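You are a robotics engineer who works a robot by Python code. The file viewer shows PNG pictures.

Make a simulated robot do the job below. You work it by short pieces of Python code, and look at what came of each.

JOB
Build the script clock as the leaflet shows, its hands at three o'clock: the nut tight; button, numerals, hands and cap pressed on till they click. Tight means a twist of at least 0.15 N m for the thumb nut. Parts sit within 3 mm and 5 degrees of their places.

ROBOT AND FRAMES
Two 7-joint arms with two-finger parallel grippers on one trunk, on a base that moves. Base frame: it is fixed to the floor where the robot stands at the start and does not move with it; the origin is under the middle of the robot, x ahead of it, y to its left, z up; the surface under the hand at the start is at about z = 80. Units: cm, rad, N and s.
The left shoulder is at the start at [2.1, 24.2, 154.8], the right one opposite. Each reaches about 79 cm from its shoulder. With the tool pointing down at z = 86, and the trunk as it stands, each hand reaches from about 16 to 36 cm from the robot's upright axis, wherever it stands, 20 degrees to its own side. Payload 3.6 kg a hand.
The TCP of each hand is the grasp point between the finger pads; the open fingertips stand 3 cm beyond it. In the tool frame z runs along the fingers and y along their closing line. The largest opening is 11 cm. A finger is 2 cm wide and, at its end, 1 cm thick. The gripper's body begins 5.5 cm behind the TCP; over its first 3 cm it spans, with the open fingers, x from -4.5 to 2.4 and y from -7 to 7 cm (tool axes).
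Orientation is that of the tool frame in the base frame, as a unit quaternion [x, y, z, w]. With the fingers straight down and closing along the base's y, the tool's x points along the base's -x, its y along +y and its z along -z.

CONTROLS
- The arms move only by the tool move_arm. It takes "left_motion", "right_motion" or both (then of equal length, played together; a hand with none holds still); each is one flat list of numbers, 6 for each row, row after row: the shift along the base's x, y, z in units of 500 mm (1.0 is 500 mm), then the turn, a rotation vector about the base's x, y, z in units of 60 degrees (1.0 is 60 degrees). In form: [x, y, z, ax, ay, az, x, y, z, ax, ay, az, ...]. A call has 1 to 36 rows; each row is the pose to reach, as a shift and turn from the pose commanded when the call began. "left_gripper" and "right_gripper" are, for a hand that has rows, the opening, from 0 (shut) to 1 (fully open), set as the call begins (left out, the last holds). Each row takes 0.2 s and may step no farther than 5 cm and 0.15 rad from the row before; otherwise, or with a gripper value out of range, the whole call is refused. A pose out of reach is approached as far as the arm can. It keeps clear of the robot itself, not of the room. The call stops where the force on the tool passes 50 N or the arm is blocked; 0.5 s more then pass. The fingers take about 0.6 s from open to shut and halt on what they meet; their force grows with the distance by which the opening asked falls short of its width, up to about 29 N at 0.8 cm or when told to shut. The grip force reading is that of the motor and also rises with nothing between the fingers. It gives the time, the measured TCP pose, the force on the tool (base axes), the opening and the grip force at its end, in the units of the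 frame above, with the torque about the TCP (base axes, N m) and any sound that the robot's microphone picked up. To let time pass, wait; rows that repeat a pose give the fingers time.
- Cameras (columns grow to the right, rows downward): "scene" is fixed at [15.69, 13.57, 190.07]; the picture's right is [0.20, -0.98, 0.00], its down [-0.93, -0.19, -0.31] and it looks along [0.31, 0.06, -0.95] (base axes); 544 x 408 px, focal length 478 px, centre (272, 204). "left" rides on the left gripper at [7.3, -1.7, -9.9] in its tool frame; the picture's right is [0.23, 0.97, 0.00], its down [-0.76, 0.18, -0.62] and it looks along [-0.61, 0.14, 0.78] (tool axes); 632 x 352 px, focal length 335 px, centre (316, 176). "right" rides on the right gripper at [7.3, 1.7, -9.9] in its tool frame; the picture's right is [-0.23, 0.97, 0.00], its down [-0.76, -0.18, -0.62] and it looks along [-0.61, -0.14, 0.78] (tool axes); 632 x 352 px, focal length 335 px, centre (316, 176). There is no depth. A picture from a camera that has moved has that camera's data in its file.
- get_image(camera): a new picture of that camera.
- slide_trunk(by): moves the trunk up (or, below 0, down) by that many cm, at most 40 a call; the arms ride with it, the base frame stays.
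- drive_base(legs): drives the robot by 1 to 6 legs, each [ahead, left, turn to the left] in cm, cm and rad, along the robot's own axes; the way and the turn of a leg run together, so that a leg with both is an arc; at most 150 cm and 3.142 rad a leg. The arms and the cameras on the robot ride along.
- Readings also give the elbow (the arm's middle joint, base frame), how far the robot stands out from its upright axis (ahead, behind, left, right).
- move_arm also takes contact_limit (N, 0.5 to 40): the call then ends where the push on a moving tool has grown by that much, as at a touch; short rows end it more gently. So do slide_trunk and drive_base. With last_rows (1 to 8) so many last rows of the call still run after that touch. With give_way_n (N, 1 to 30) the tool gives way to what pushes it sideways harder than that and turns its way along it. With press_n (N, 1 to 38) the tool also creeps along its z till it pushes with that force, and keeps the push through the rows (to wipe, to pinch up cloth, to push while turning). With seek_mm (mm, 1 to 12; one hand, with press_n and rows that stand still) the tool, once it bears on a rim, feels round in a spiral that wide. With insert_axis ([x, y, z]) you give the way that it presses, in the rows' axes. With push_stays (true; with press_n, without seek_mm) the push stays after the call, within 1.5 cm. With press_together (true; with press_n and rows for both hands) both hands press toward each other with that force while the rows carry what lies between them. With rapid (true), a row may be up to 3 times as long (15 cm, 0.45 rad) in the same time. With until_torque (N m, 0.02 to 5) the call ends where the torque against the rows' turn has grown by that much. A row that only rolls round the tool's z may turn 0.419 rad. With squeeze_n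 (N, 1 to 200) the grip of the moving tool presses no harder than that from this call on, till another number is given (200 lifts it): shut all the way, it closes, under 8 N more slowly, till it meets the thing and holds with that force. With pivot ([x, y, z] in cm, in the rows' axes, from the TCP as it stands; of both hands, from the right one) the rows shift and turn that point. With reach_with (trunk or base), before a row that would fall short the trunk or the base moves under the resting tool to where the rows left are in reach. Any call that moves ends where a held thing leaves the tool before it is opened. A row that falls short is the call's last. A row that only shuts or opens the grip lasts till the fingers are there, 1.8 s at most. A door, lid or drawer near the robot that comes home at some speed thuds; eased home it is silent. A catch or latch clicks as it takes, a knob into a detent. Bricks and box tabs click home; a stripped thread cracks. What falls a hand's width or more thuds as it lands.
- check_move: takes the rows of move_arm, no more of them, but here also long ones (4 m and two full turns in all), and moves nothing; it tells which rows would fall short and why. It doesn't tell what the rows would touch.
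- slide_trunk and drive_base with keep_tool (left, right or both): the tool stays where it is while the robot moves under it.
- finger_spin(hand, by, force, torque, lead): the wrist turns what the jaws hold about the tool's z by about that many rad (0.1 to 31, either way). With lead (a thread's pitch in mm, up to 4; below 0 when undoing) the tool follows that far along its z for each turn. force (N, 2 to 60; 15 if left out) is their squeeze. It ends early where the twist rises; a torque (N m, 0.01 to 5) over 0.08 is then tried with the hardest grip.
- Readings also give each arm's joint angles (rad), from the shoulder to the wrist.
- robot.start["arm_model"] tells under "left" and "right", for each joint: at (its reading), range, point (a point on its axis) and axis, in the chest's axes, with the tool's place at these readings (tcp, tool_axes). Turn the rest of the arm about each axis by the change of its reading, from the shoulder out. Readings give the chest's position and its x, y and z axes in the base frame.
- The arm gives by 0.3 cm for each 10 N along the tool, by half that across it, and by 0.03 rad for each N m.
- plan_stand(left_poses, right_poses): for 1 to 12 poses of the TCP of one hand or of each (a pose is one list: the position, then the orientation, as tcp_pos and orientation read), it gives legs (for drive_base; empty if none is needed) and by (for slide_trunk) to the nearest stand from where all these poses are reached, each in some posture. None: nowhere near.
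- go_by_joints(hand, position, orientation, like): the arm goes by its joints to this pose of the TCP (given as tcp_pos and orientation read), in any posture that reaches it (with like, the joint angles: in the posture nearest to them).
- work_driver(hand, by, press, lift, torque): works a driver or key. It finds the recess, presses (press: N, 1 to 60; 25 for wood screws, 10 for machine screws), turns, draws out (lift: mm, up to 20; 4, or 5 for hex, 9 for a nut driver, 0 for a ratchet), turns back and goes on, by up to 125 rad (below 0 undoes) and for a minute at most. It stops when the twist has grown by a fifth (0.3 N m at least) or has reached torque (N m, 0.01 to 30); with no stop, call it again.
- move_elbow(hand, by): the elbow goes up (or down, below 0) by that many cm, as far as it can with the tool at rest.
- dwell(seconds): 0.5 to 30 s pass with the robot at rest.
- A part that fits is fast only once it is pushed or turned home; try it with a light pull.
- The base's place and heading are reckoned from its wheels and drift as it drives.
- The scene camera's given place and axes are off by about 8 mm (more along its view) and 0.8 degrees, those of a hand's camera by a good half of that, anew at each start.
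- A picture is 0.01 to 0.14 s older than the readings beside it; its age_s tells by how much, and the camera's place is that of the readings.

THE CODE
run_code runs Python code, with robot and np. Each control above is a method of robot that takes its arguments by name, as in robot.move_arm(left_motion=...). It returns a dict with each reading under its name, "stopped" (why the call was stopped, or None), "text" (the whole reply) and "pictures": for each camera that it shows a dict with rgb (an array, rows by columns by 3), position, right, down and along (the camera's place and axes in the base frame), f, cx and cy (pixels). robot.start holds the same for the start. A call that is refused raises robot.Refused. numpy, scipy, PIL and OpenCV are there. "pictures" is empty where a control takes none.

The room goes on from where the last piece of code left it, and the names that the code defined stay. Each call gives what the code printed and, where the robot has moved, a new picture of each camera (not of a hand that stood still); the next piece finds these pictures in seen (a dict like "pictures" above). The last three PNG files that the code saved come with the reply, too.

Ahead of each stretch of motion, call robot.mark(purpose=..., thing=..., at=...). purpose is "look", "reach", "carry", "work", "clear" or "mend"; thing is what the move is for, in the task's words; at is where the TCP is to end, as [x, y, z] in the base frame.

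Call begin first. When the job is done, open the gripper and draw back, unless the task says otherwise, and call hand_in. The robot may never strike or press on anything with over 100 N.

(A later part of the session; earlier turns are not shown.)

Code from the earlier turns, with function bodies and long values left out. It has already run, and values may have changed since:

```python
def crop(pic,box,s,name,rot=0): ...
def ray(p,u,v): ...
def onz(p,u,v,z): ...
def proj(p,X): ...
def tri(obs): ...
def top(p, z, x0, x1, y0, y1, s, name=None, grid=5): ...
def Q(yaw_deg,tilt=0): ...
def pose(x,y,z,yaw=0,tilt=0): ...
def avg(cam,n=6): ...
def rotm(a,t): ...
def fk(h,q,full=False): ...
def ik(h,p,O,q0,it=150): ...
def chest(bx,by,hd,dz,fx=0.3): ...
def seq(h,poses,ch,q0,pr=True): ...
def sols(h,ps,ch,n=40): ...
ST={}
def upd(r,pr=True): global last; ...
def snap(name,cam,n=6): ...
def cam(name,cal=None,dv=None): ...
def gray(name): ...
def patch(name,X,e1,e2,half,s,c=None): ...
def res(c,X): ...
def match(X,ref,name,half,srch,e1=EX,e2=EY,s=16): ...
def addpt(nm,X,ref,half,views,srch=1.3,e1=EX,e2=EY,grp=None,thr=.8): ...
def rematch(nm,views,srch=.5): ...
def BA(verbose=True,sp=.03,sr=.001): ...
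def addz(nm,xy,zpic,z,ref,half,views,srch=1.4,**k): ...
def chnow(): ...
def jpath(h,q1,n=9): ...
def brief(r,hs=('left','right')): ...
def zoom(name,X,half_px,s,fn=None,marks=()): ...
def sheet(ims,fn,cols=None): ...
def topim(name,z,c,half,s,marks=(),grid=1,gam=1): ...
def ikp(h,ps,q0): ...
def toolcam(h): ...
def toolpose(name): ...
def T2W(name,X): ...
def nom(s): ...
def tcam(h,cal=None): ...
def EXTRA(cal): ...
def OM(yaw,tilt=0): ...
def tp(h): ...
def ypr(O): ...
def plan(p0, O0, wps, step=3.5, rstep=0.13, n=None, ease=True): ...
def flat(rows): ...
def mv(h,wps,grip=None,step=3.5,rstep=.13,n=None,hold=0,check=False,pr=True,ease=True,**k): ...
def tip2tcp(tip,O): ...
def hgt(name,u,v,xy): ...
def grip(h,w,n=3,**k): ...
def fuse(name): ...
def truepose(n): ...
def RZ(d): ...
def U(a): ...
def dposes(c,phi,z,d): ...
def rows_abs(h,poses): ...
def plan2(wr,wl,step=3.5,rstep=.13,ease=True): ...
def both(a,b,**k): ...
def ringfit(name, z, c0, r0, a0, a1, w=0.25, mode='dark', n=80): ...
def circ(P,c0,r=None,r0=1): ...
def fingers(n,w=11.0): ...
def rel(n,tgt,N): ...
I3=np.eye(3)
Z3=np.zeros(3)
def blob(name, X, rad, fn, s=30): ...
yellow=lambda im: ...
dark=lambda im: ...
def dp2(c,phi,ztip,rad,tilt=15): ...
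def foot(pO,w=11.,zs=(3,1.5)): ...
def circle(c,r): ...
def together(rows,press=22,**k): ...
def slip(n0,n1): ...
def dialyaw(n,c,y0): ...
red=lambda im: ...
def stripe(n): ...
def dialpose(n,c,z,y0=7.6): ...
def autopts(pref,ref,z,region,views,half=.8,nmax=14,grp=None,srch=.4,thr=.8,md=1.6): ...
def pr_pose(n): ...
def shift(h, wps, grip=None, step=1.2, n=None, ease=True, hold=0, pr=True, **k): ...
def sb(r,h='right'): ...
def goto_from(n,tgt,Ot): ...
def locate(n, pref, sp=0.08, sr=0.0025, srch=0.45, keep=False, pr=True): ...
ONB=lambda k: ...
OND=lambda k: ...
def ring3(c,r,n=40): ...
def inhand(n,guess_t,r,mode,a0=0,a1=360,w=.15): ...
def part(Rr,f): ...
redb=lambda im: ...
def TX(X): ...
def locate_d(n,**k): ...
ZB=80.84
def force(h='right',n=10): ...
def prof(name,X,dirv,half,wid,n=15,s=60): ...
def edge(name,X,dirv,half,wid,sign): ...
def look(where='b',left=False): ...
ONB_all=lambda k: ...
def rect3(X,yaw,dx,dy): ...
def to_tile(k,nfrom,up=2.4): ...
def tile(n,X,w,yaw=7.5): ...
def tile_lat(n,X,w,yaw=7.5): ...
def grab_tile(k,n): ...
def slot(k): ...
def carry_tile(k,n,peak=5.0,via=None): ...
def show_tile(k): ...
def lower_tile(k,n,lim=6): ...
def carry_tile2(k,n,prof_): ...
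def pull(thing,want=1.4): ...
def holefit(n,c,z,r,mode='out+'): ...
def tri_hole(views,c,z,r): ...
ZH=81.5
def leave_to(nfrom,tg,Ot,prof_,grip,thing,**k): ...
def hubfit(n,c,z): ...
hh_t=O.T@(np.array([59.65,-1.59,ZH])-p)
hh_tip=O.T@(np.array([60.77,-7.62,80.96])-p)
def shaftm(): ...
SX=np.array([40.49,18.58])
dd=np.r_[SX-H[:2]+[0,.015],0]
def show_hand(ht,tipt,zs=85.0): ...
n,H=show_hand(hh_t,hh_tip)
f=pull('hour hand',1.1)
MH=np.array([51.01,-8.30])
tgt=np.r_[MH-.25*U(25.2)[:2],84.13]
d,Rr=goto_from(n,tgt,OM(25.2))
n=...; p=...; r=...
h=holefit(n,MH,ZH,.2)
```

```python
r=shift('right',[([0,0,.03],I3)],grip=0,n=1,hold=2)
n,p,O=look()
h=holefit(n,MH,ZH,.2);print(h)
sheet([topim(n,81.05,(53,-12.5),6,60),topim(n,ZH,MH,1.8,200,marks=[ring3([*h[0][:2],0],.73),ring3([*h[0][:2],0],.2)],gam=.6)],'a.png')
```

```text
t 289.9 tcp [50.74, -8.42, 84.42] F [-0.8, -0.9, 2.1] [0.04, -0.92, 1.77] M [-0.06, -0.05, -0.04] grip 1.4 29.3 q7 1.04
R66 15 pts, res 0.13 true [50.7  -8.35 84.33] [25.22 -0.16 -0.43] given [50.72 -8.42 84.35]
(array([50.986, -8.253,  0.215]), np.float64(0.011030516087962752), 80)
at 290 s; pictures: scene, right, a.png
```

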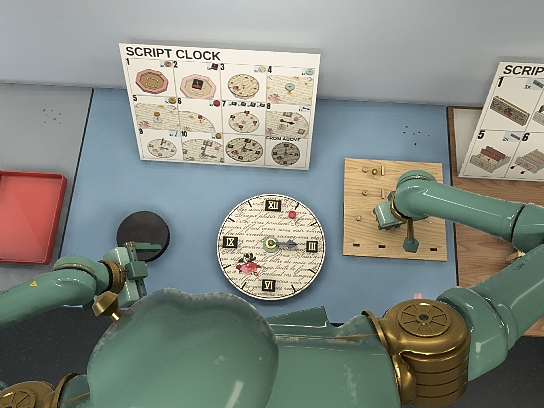

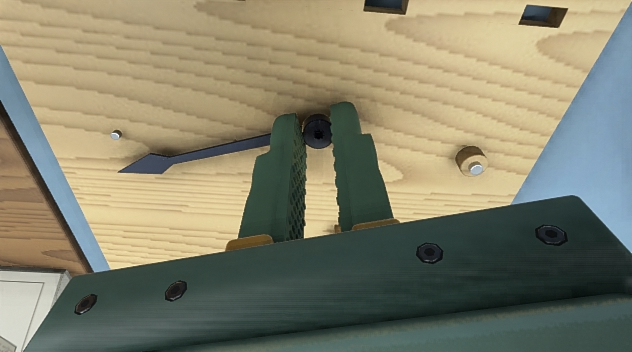

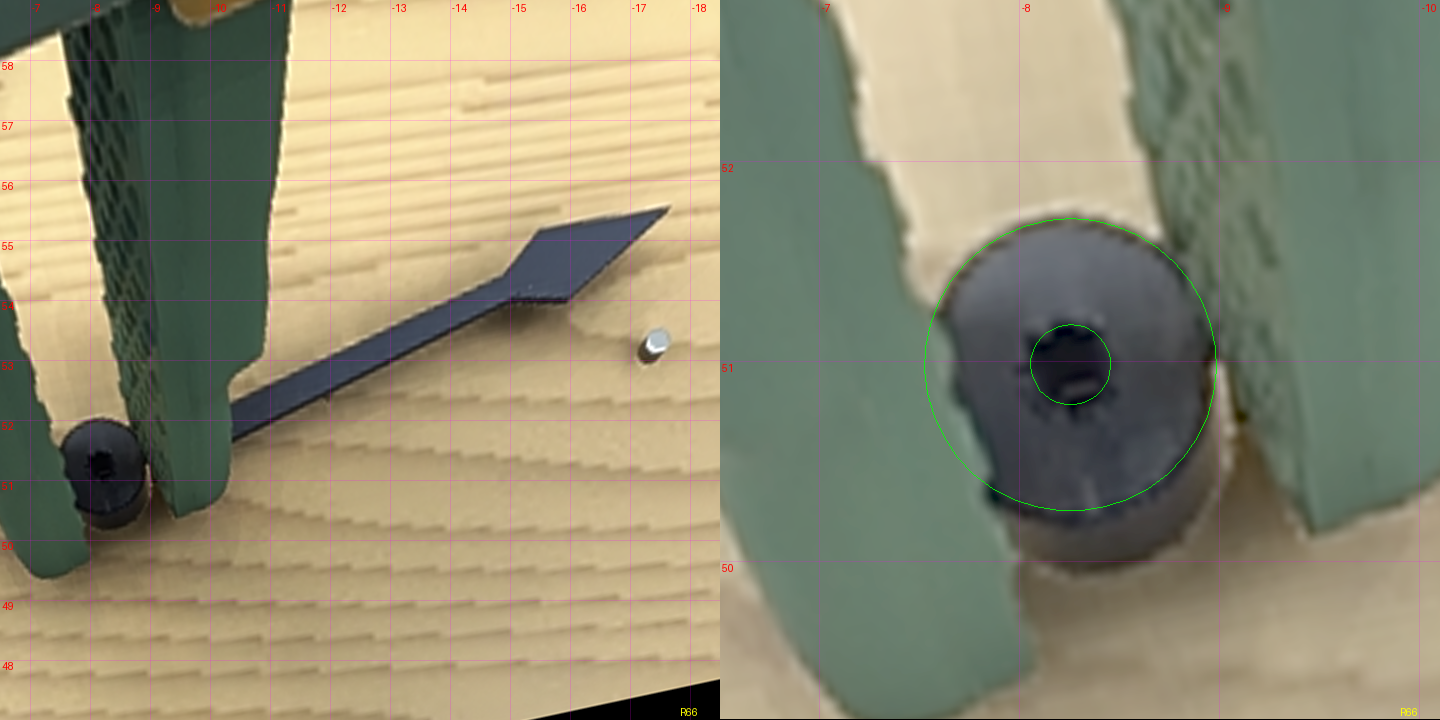

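```python
mh_t=O.T@(np.array([50.955,-8.255,81.53])-p);mh_tip=O.T@(np.array([55.5,-17.64,81.12])-p);print(mh_t,mh_tip)
Oc=OM(97.4);tg=np.r_[SX,87.1]-Oc@mh_t
d,Rr=goto_from(n,tg,Oc)
robot.mark(purpose='carry',thing='minute hand',at=list(map(float,tg)))
r=shift('right',[([0,0,1.6],I3),(d*[.06,.06,0]+[0,0,3.2],part(Rr,.04)),(d*[.55,.55,0]+[0,0,6.2],part(Rr,.55)),(d,Rr)],step=3.0)
n,H=show_hand(mh_t,mh_tip,85.8);p,O=truepose(n);T=p+O@mh_tip
sheet([zoom(n,(H+T)/2,120,3,marks=[[T],[H]]),zoom('Ls',(H+T)/2,60,6,marks=[[T],[H]])],'c.png')
```

```text
[-0.283 -0.005  2.799] [ -0.396 -10.429   3.287]
t 293.1 tcp [40.79, 18.28, 89.69] F [0.2, 0.1, 0.1]  M [-0.01, 0.01, 0.01] grip 1.4 28.8 q7 0.712
R67 11 pts, res 0.21 true [40.89 18.35 89.71] [98.05 -0.16  0.32] given [40.8  18.26 89.68]
hub [40.84 18.62 86.91] off [0.35 0.04] points 8.67
at 293 s; pictures: scene, right, a.png, c.png
```

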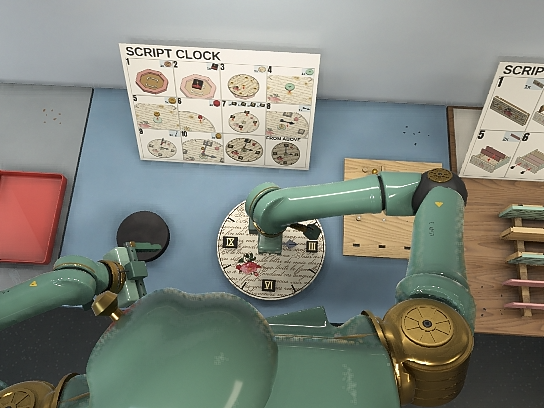

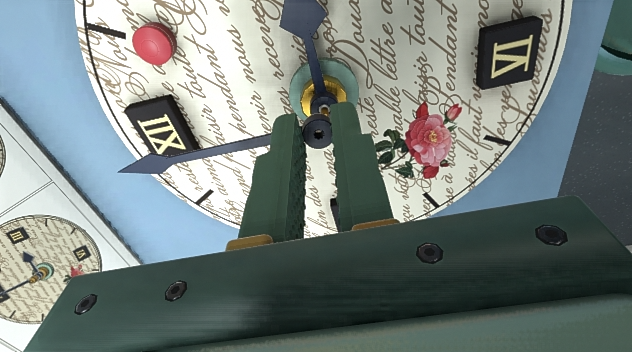

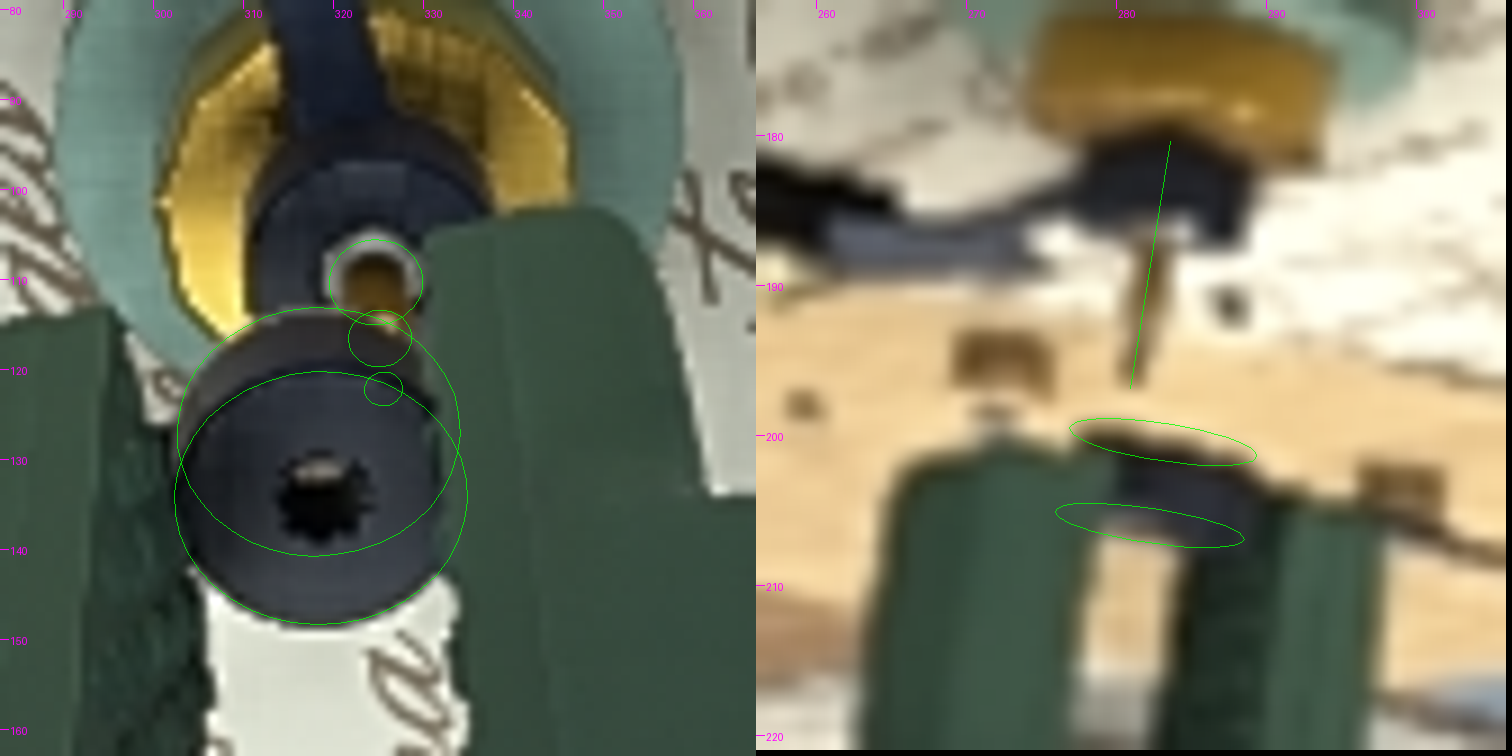

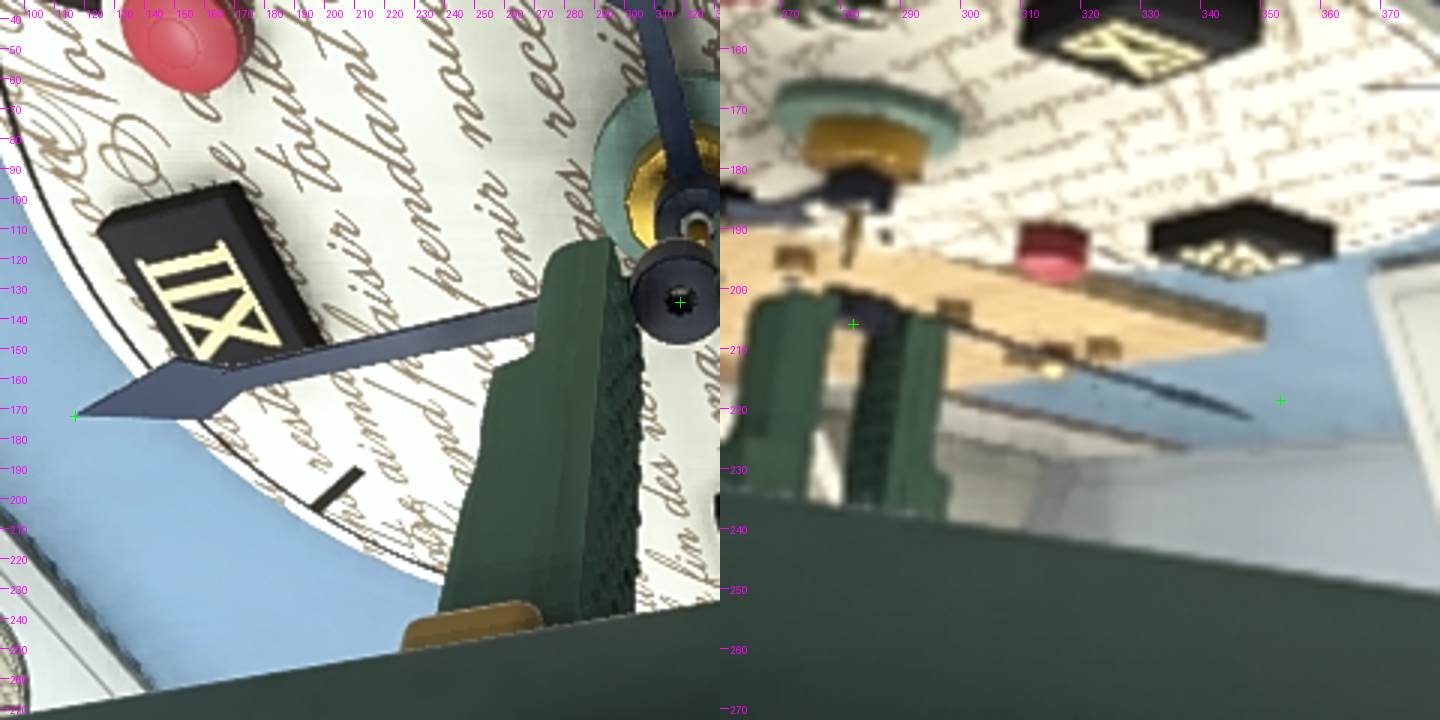

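```python
snap('S17','scene')
Tt,e=tri([(cam(n),117.3,171.9),(cam('Ls'),349.2,221.8)]);print(Tt,e,'hub',H,np.degrees(np.arctan2(*(Tt-H)[1::-1])),np.linalg.norm((Tt-H)[:2]))
ob=[(cam('R64'),*proj(cam('R64'),[55.5,-17.83,80.96])),(cam('R65'),*proj(cam('R65'),[55.56,-17.85,80.96]))]
sheet([zoom(v,[55.3,-17.4,81.3],hp,s,marks=[[[55.5,-17.64,81.12]],[[55.1,-17.2,81.7]]]) for v,hp,s in(('R0',16,20),('R32',20,16),('L0',16,20),('S16',8,40))],'a.png',2)
sheet([zoom('Ls',(H+Tt)/2,42,16,marks=[[Tt],[H]])],'b.png')
```

```text
[50.771 19.836 86.809] [array([-0.1,  0.1]), array([-0., -0.])] hub [40.841 18.625 86.907] 6.954770773087352 10.004200646436228
at 293 s; pictures: a.png, b.png
```

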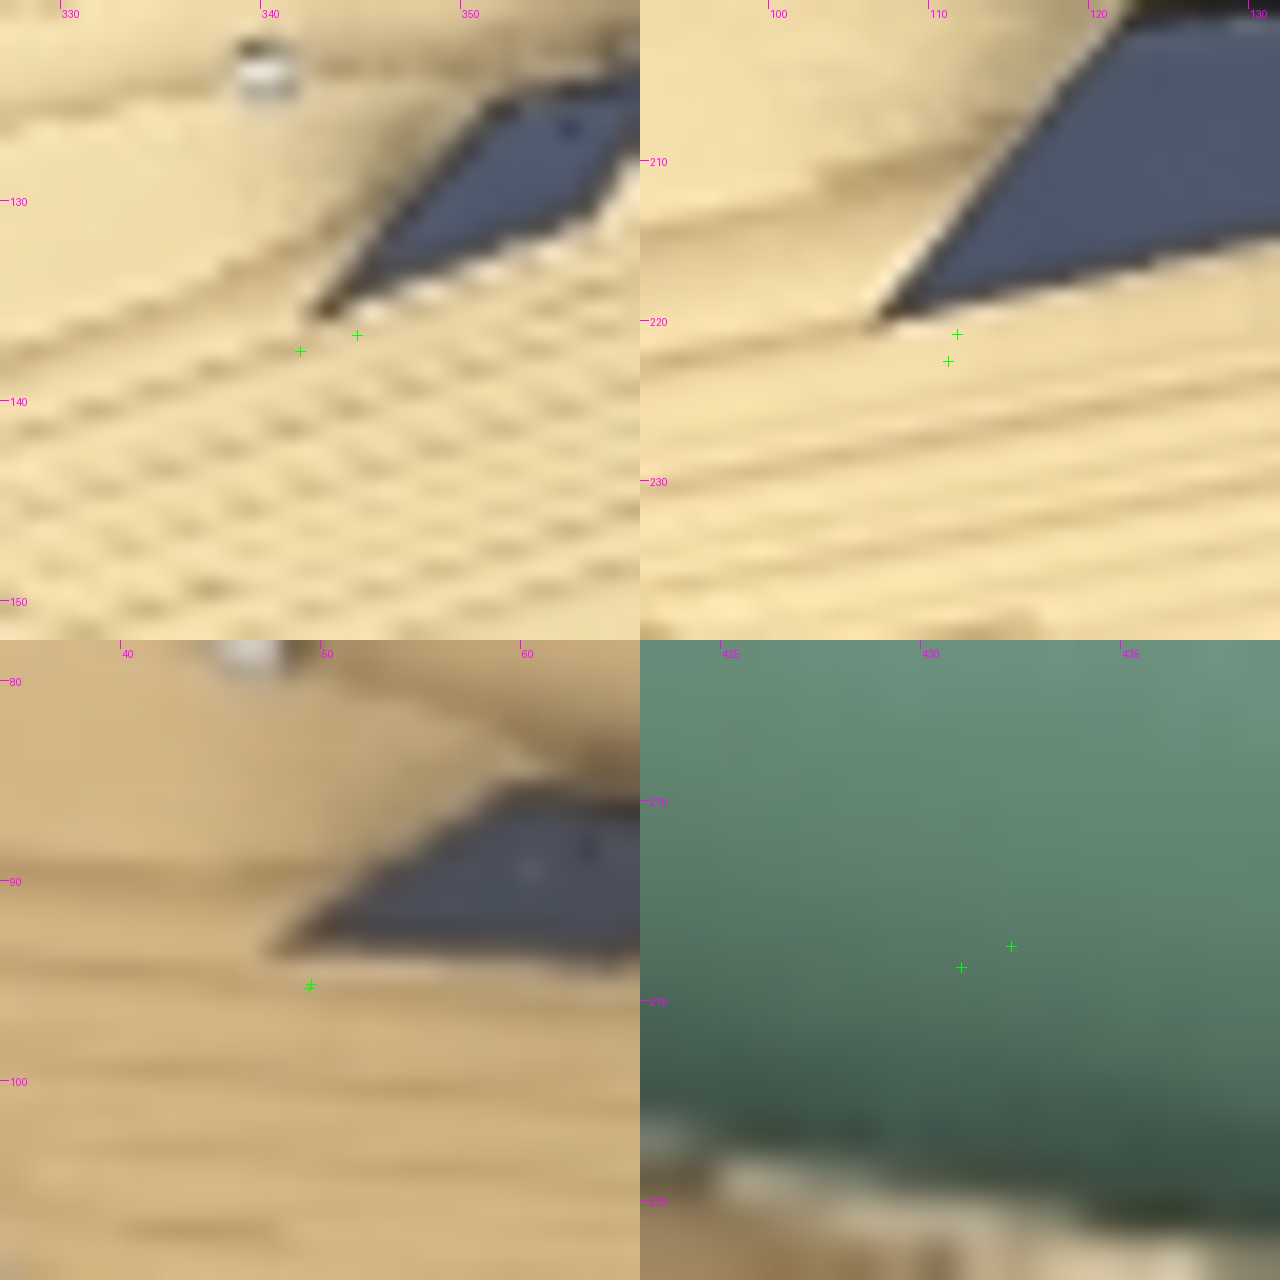

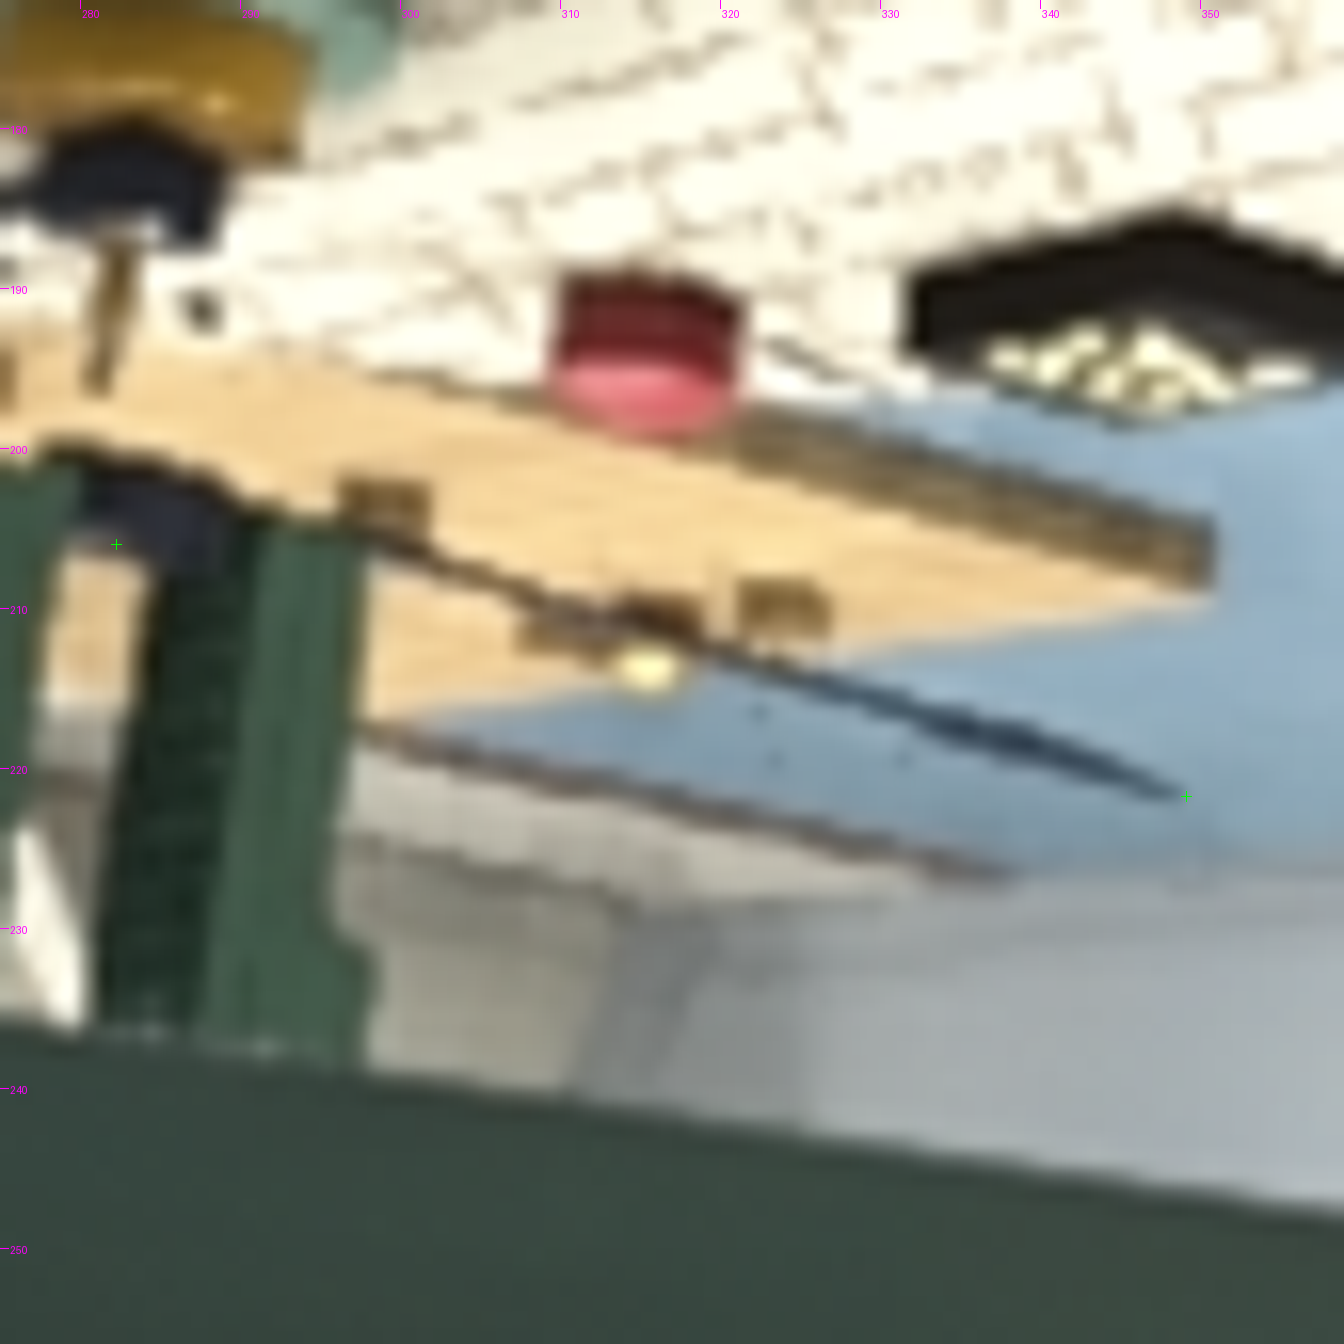

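```python
p,O=truepose(n);mh_t=mh_t+np.array([0,0,0]);mh_tip=O.T@(Tt-p)
Rr=RZ(1.1)@rotm(U(97),np.radians(1.5));On=Rr@O
dd=np.r_[SX+[-.0,-.0],86.72]-On@mh_t-p+np.r_[-.02*U(98)[:2],0];print(dd)
robot.mark(purpose='carry',thing='minute hand',at=list(map(float,p+dd)))
r=shift('right',[(dd,Rr)],n=2)
n,H=show_hand(mh_t,mh_tip,85.8)
```

```text
[-0.27  -0.053 -0.188]
t 293.7 tcp [40.24, 18.28, 89.72] F [0.2, -0.1, 0.4]  M [0.01, -0.02, 0.01] grip 1.4 29.3 q7 0.696
R68 9 pts, res 0.30 true [40.52 18.26 89.71] [98.69 -0.18  1.64] given [40.36 18.23 89.69]
hub [40.4  18.52 86.91] off [-0.09 -0.06] points 7.59
at 294 s; pictures: scene, right, a.png
```

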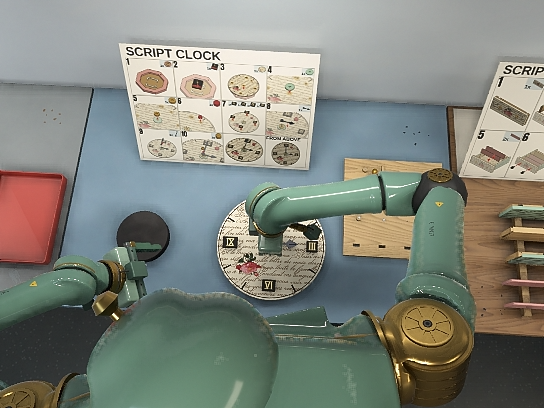

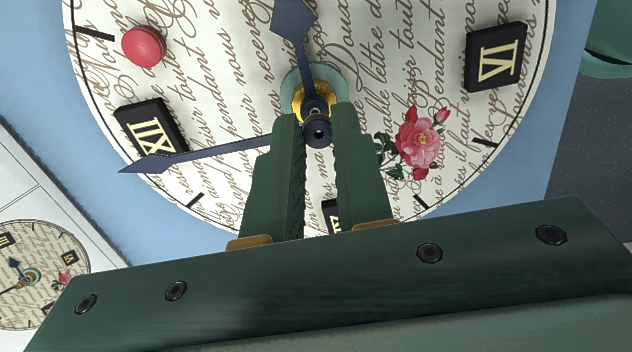

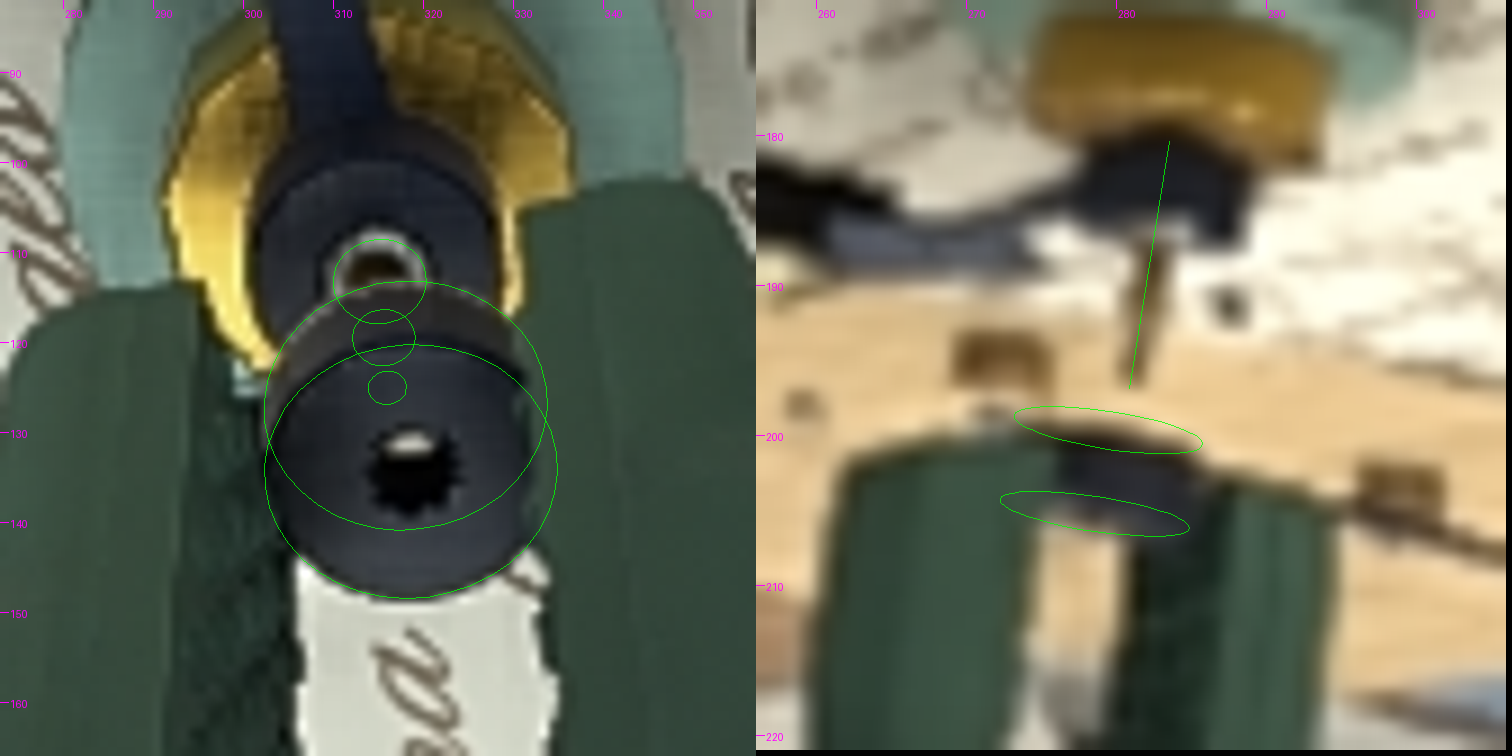

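```python
dd=np.array([.065,.03,0])
robot.mark(purpose='work',thing='minute hand',at=[40.58,18.3,88.2])
r=shift('right',[(dd+[0,0,-.2],RZ(.3)),(dd+[0,0,-1.7],RZ(.3))],step=.2,ease=False,contact_limit=4)
n,H=show_hand(mh_t,mh_tip,85.4)
```

```text
t 296.3 tcp [40.5, 18.28, 88.04] F [0.4, 1.0, -1.6]  M [-0.02, 0.03, -0.03] grip 1.4 28.8 q7 0.646
  >> heard: snap
  >> stopped in row 9 (right hand): the force on the tool changed by as much as was asked; the commanded pose now lies on the row's line, as far along as the tool got
R69 7 pts, res 0.60 true [40.61 18.32 88.09] [99.26 -0.07  1.64] given [40.43 18.2  88.12]
hub [40.49 18.58 85.29] off [-0.  0.] points 8.16
at 296 s; pictures: scene, right, a.png
```

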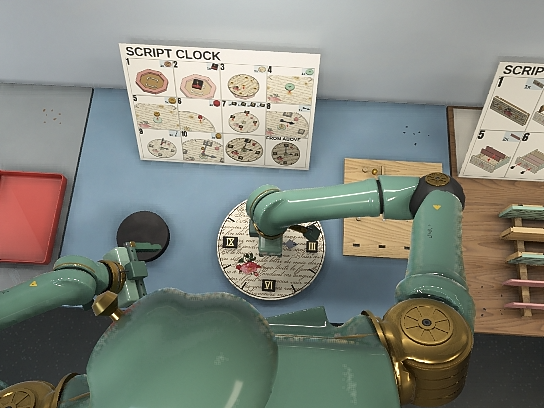

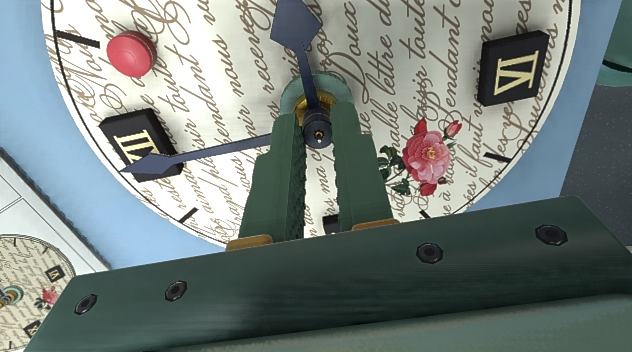

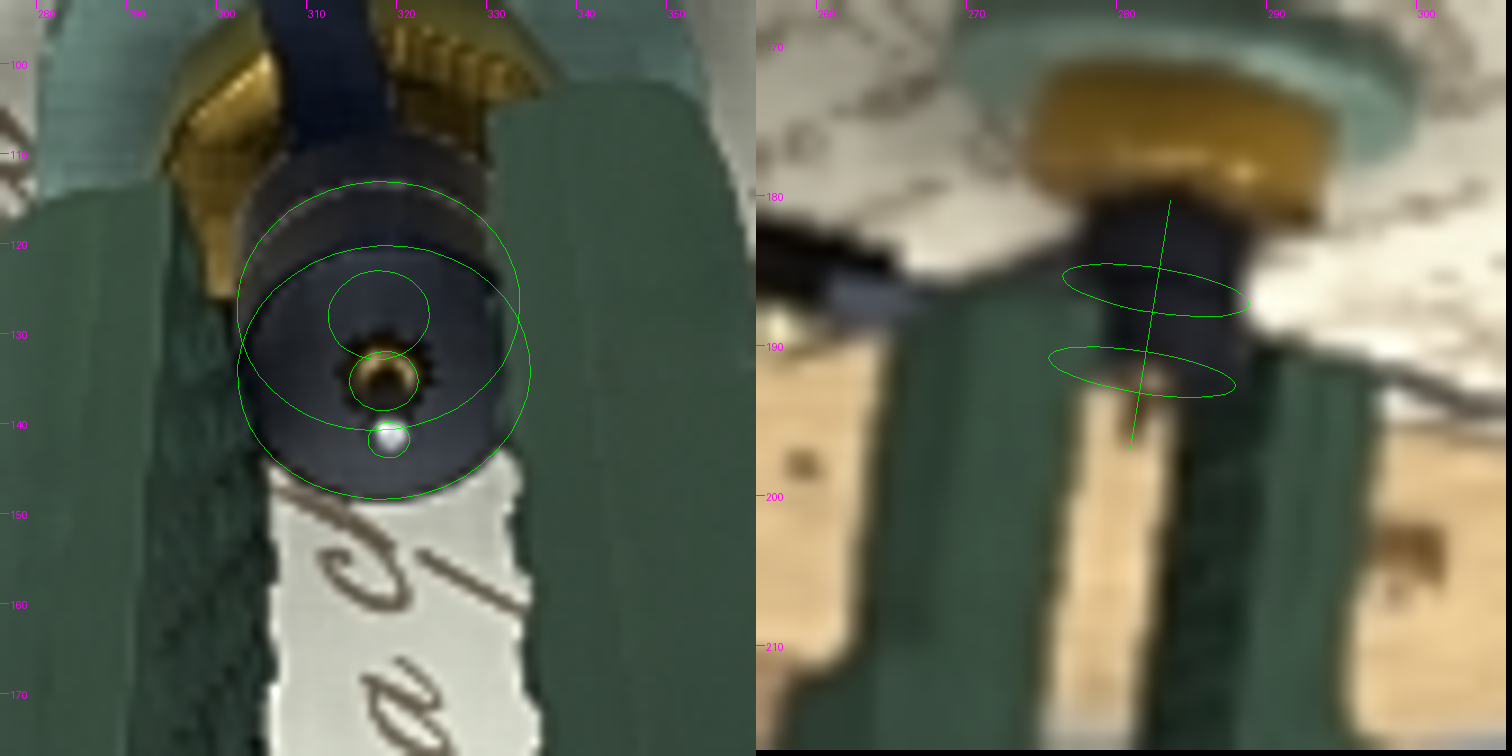

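```python
f=pull('minute hand',1.0)
CP=np.array([63.42,-2.8])
sheet([zoom(v,[*CP,81.3],22,9,marks=[ring3([*CP,ZB],.65),ring3([*CP,ZB+.75],.65),ring3([*CP,ZB+1.1],.3)]) for v in('R59','R20','R56')],'b.png')
if 'pop' not in last['text'] and f<-.4:
    r=leave_to(n,np.r_[CP,86.3],OM(97.5),[(.1,2.2),(.5,1.8),(.92,-.7)],2.4,'cap',up=1.7)
    n,p,O=look()
    sheet([topim(n,81.5,CP,3,120),zoom(n,[*CP,81.3],30,12,marks=[ring3([*CP,ZB],.65),ring3([*CP,ZB+.75],.65),ring3([*CP,ZB+1.1],.3)])],'a.png')
```

```text
resting force -1.6
t 300.5 tcp [63.28, -3.07, 86.32] F [-0.4, 1.1, -0.3]  M [-0.01, 0.0, -0.04] grip 2.41 0.0 q7 -0.445
R70 9 pts, res 0.20 true [63.34 -3.12 86.28] [97.46  0.02  0.41] given [63.19 -3.09 86.32]
at 301 s; pictures: scene, right, b.png, a.png
```

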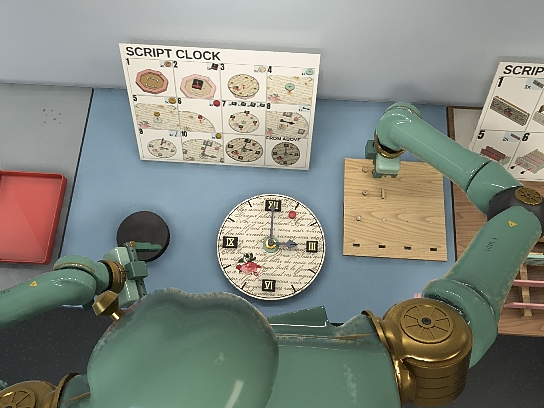

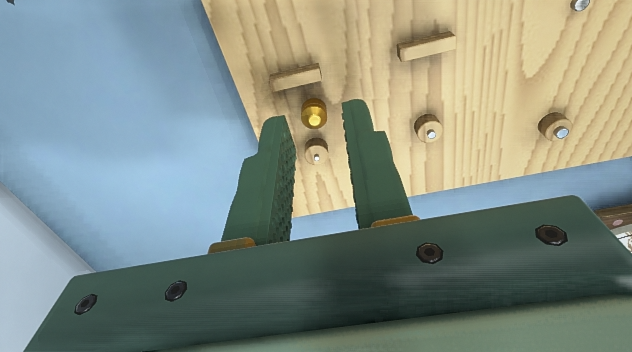

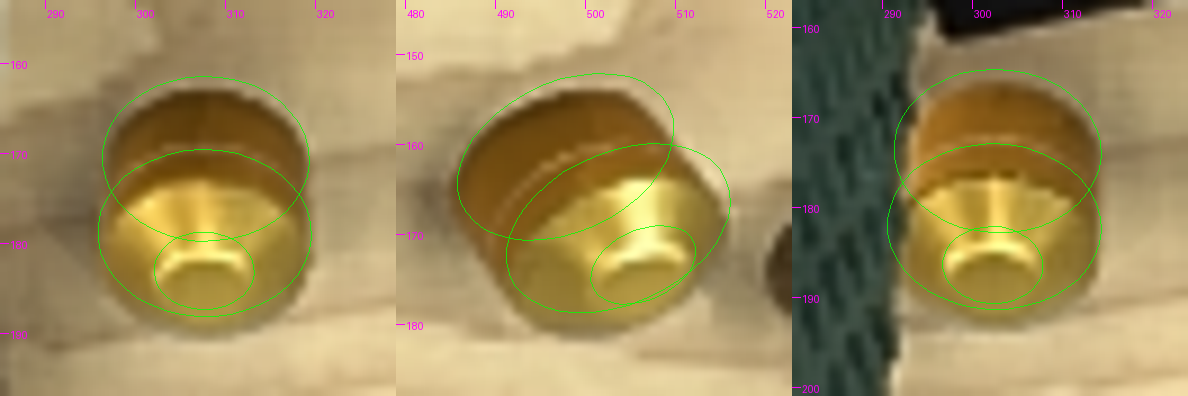

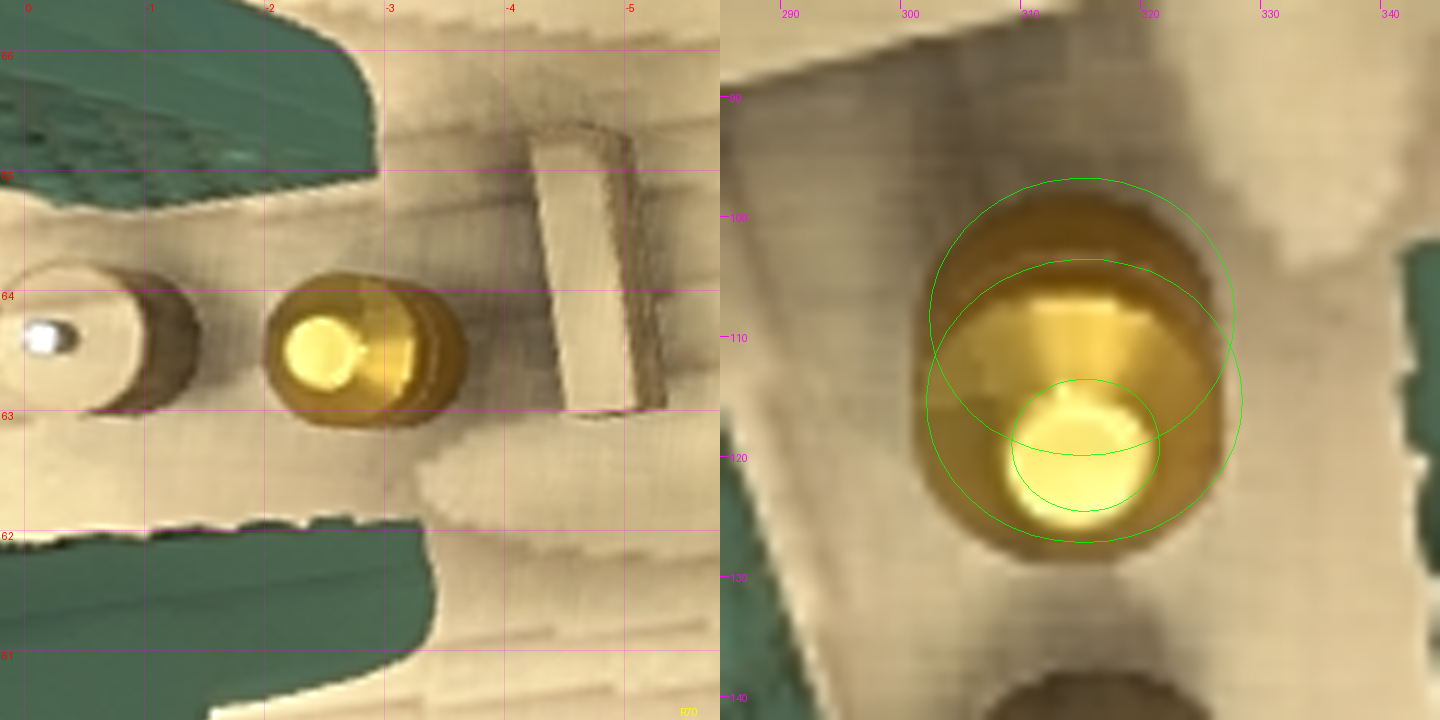

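```python
X,e=tri([(cam('R70'),314.6,120.3),(cam('R59'),307.7,184.1),(cam('R20'),506.2,174.6),(cam('R56'),302.5,187.4)]);print(X,e)
CP=X[:2];ZC=X[2];tgt=np.r_[CP,ZB+3.33];d,Rr=goto_from(n,tgt,OM(97.5))
robot.mark(purpose='reach',thing='cap',at=list(map(float,tgt)))
r=shift('right',[(d*[1,1,.35],Rr),(d,Rr)],step=.5,contact_limit=4)
if r['stopped'] is None:r=shift('right',[(Z3,I3)],grip=0,n=1)
n,p,O=look()
capm=lambda X:[ring3(X,.3),ring3(X-[0,0,.26],.63),ring3(X-[0,0,ZC-ZB],.63)]
sheet([zoom(n,X,26,14,marks=capm(X))],'a.png');print(O.T@(X-p),proj(cam(n),X))
```

```text
[63.463 -2.792 81.979] [array([ 0. , -0.5]), array([0.2, 0.1]), array([ 0.3, -0. ]), array([0. , 0.1])]
t 302.1 tcp [63.38, -2.65, 84.32] F [0.4, -0.6, 1.0]  M [-0.01, -0.01, 0.0] grip 2.41 0.1 q7 -0.466
t 302.9 tcp [63.35, -2.65, 84.32] F [-0.3, -0.3, 0.0] [-0.06, 0.05, -0.3] M [0.02, 0.03, 0.0] grip 1.22 29.4 q7 -0.466
R71 4 pts, res 0.15 true [63.41 -2.65 84.3 ] [97.36  0.14 -0.31] given [63.34 -2.61 84.29]
[ 0.152 -0.026  2.32 ] [316.103 132.232]
at 303 s; pictures: scene, right, a.png
```

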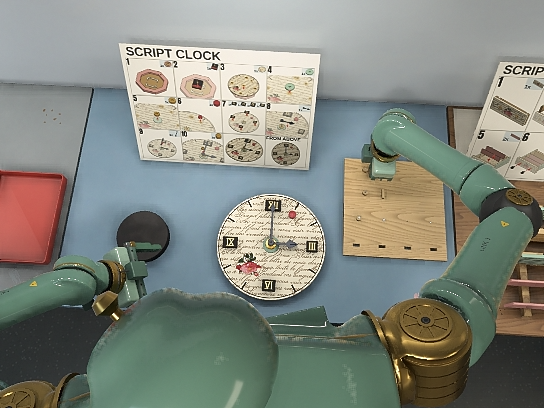

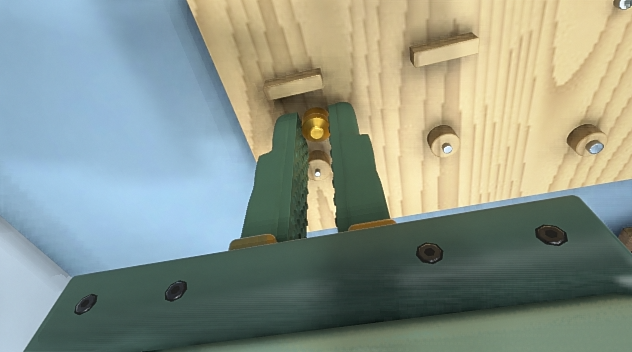

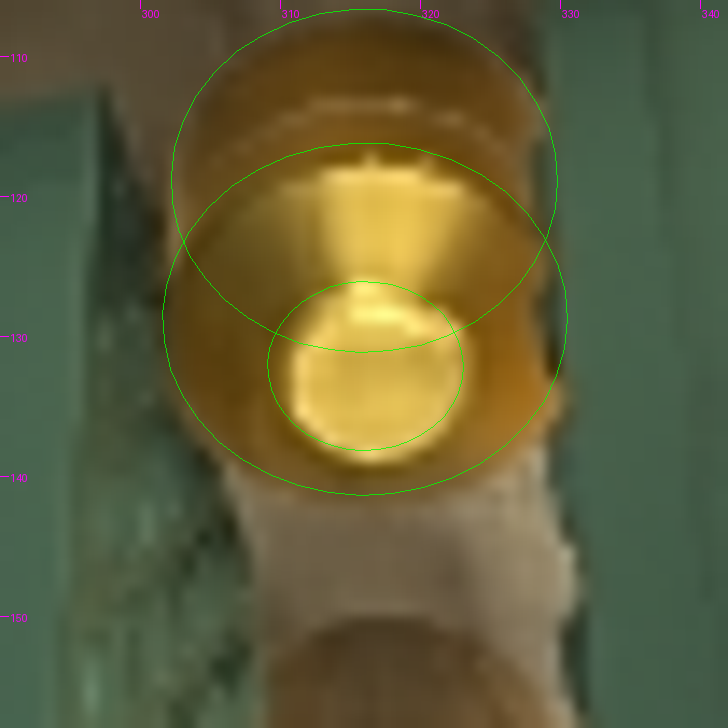

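```python
cp_t=np.array([.11,.01,2.32]);HC=1.14
Oc=OM(97.5);tg=np.r_[SX,87.55]-Oc@cp_t
d,Rr=goto_from(n,tg,Oc)
robot.mark(purpose='carry',thing='cap',at=list(map(float,tg)))
r=shift('right',[([0,0,1.6],I3),(d*[.06,.06,0]+[0,0,3.2],I3),(d*[.55,.55,0]+[0,0,6.8],part(Rr,.5)),(d*[.95,.95,0]+[0,0,d[2]+.9],Rr),(d,Rr)],step=3.0)
def show_cap():
    n,p,O=look('d',True);X=p+O@cp_t;print('cap top',X.round(2),'bottom %.2f'%(X[2]-HC),'off',(X[:2]-SX).round(2))
    m=[ring3(X,.3),ring3(X-[0,0,.26],.63),ring3(X-[0,0,HC],.63)]
    sheet([zoom(n,[*SX,86],34,11,marks=shaftm()+m),zoom('Ls',[*SX,86],22,17,marks=[[[*SX,83.9],[*SX,85.9]]]+m)],'a.png');return n,X
n,X=show_cap()
```

```text
t 306.1 tcp [40.47, 18.52, 89.67] F [0.0, 0.3, -0.3]  M [0.01, 0.0, 0.03] grip 1.22 29.3 q7 0.735
R72 10 pts, res 0.25 true [40.58 18.55 89.7 ] [97.53 -0.05  0.14] given [40.57 18.54 89.64]
cap top [40.58 18.43 87.38] bottom 86.24 off [ 0.09 -0.15]
at 306 s; pictures: scene, right, a.png
```

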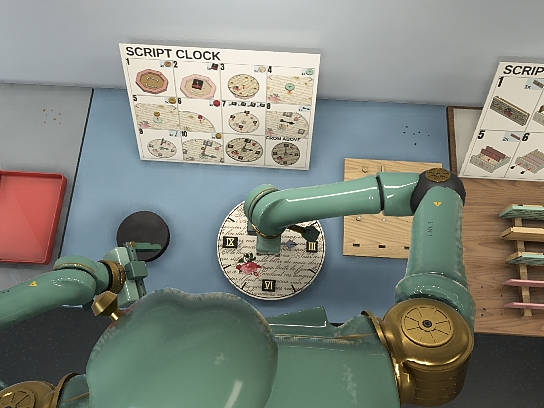

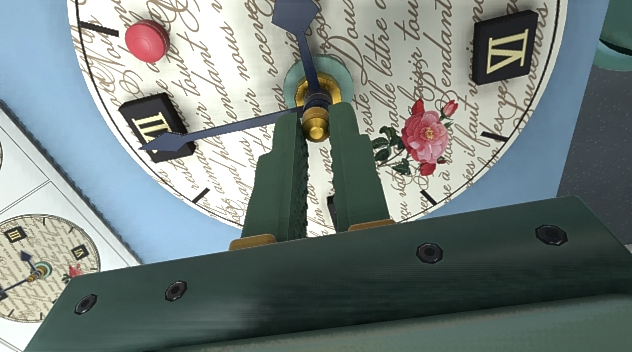

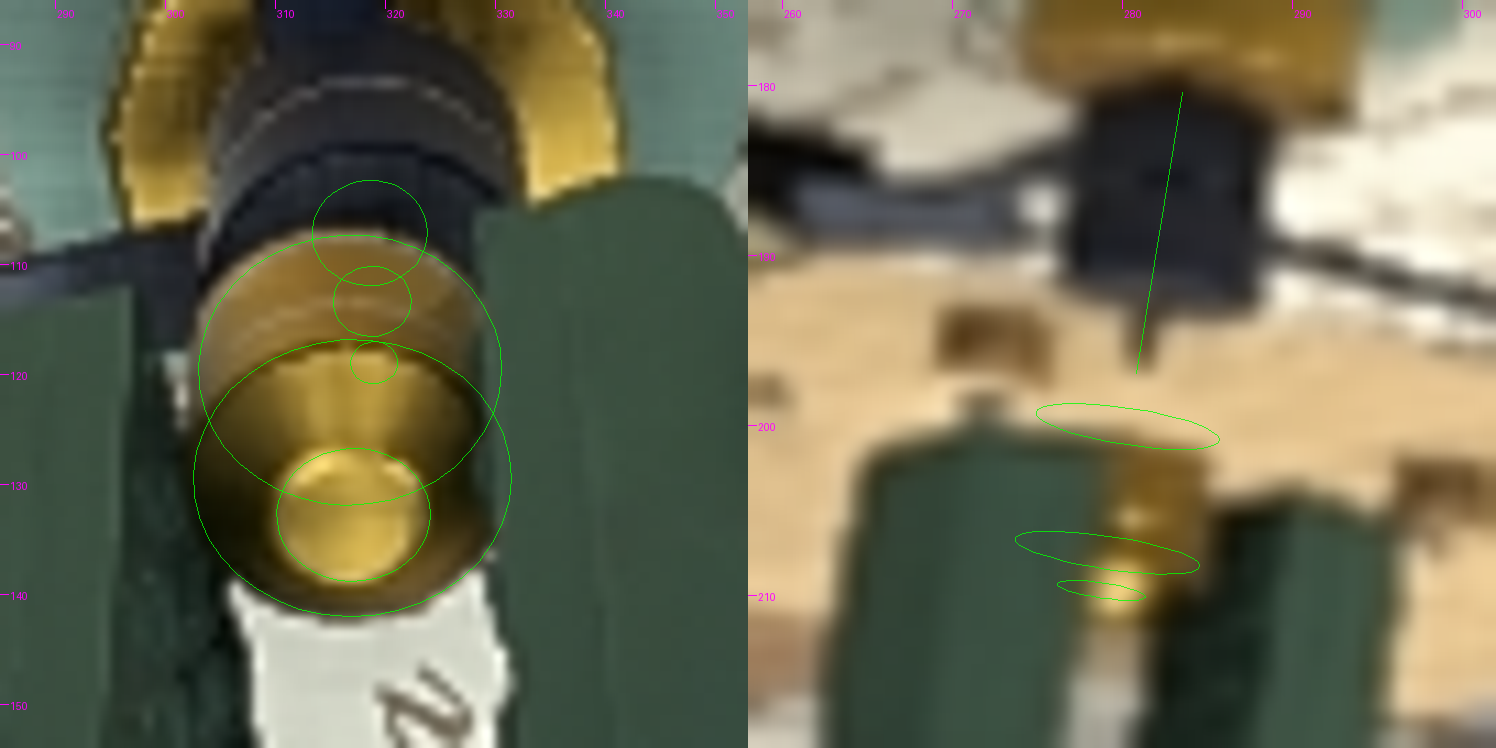

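```python
import inspect
dd=np.array([-0.08,0.16,0.])
robot.mark(purpose='work',thing='cap',at=[float(v) for v in np.array(ST['right_tcp_pos'])+dd+[0,0,-1.2]])
r=shift('right',[(dd+[0,0,-.15],I3),(dd+[0,0,-1.3],I3)],step=.2,ease=False,contact_limit=4)
print(r['text'][-400:])
n,X=show_cap()
```

```text
t 308.3 tcp [40.29, 18.82, 88.81] F [0.0, -0.5, 2.3]  M [-0.07, 0.01, -0.02] grip 1.22 28.9 q7 0.721
  >> stopped in row 7 (right hand): the force on the tool changed by as much as was asked; the commanded pose now lies on the row's line, as far along as the tool got
l left (down, up): [-40.3, 36.1]
robot x, y, heading: [6.56, 15.59, 0.395]
stands out: [38.5, 29.8, 56.9, 44.1]
chest position: [8.85, 16.57, 128.91]
chest axes: [[0.9199, 0.3856, -0.0716], [-0.3866, 0.9222, 0.0], [0.066, 0.0277, 0.9974]]
stopped in row 7 (right hand): the force on the tool changed by as much as was asked; the commanded pose now lies on the row's line, as far along as the tool got
R73 10 pts, res 0.27 true [40.47 18.79 88.84] [97.57  0.03  0.11] given [40.35 18.77 88.86]
cap top [40.47 18.68 86.52] bottom 85.38 off [-0.02  0.1 ]
at 308 s; pictures: scene, right, a.png
```

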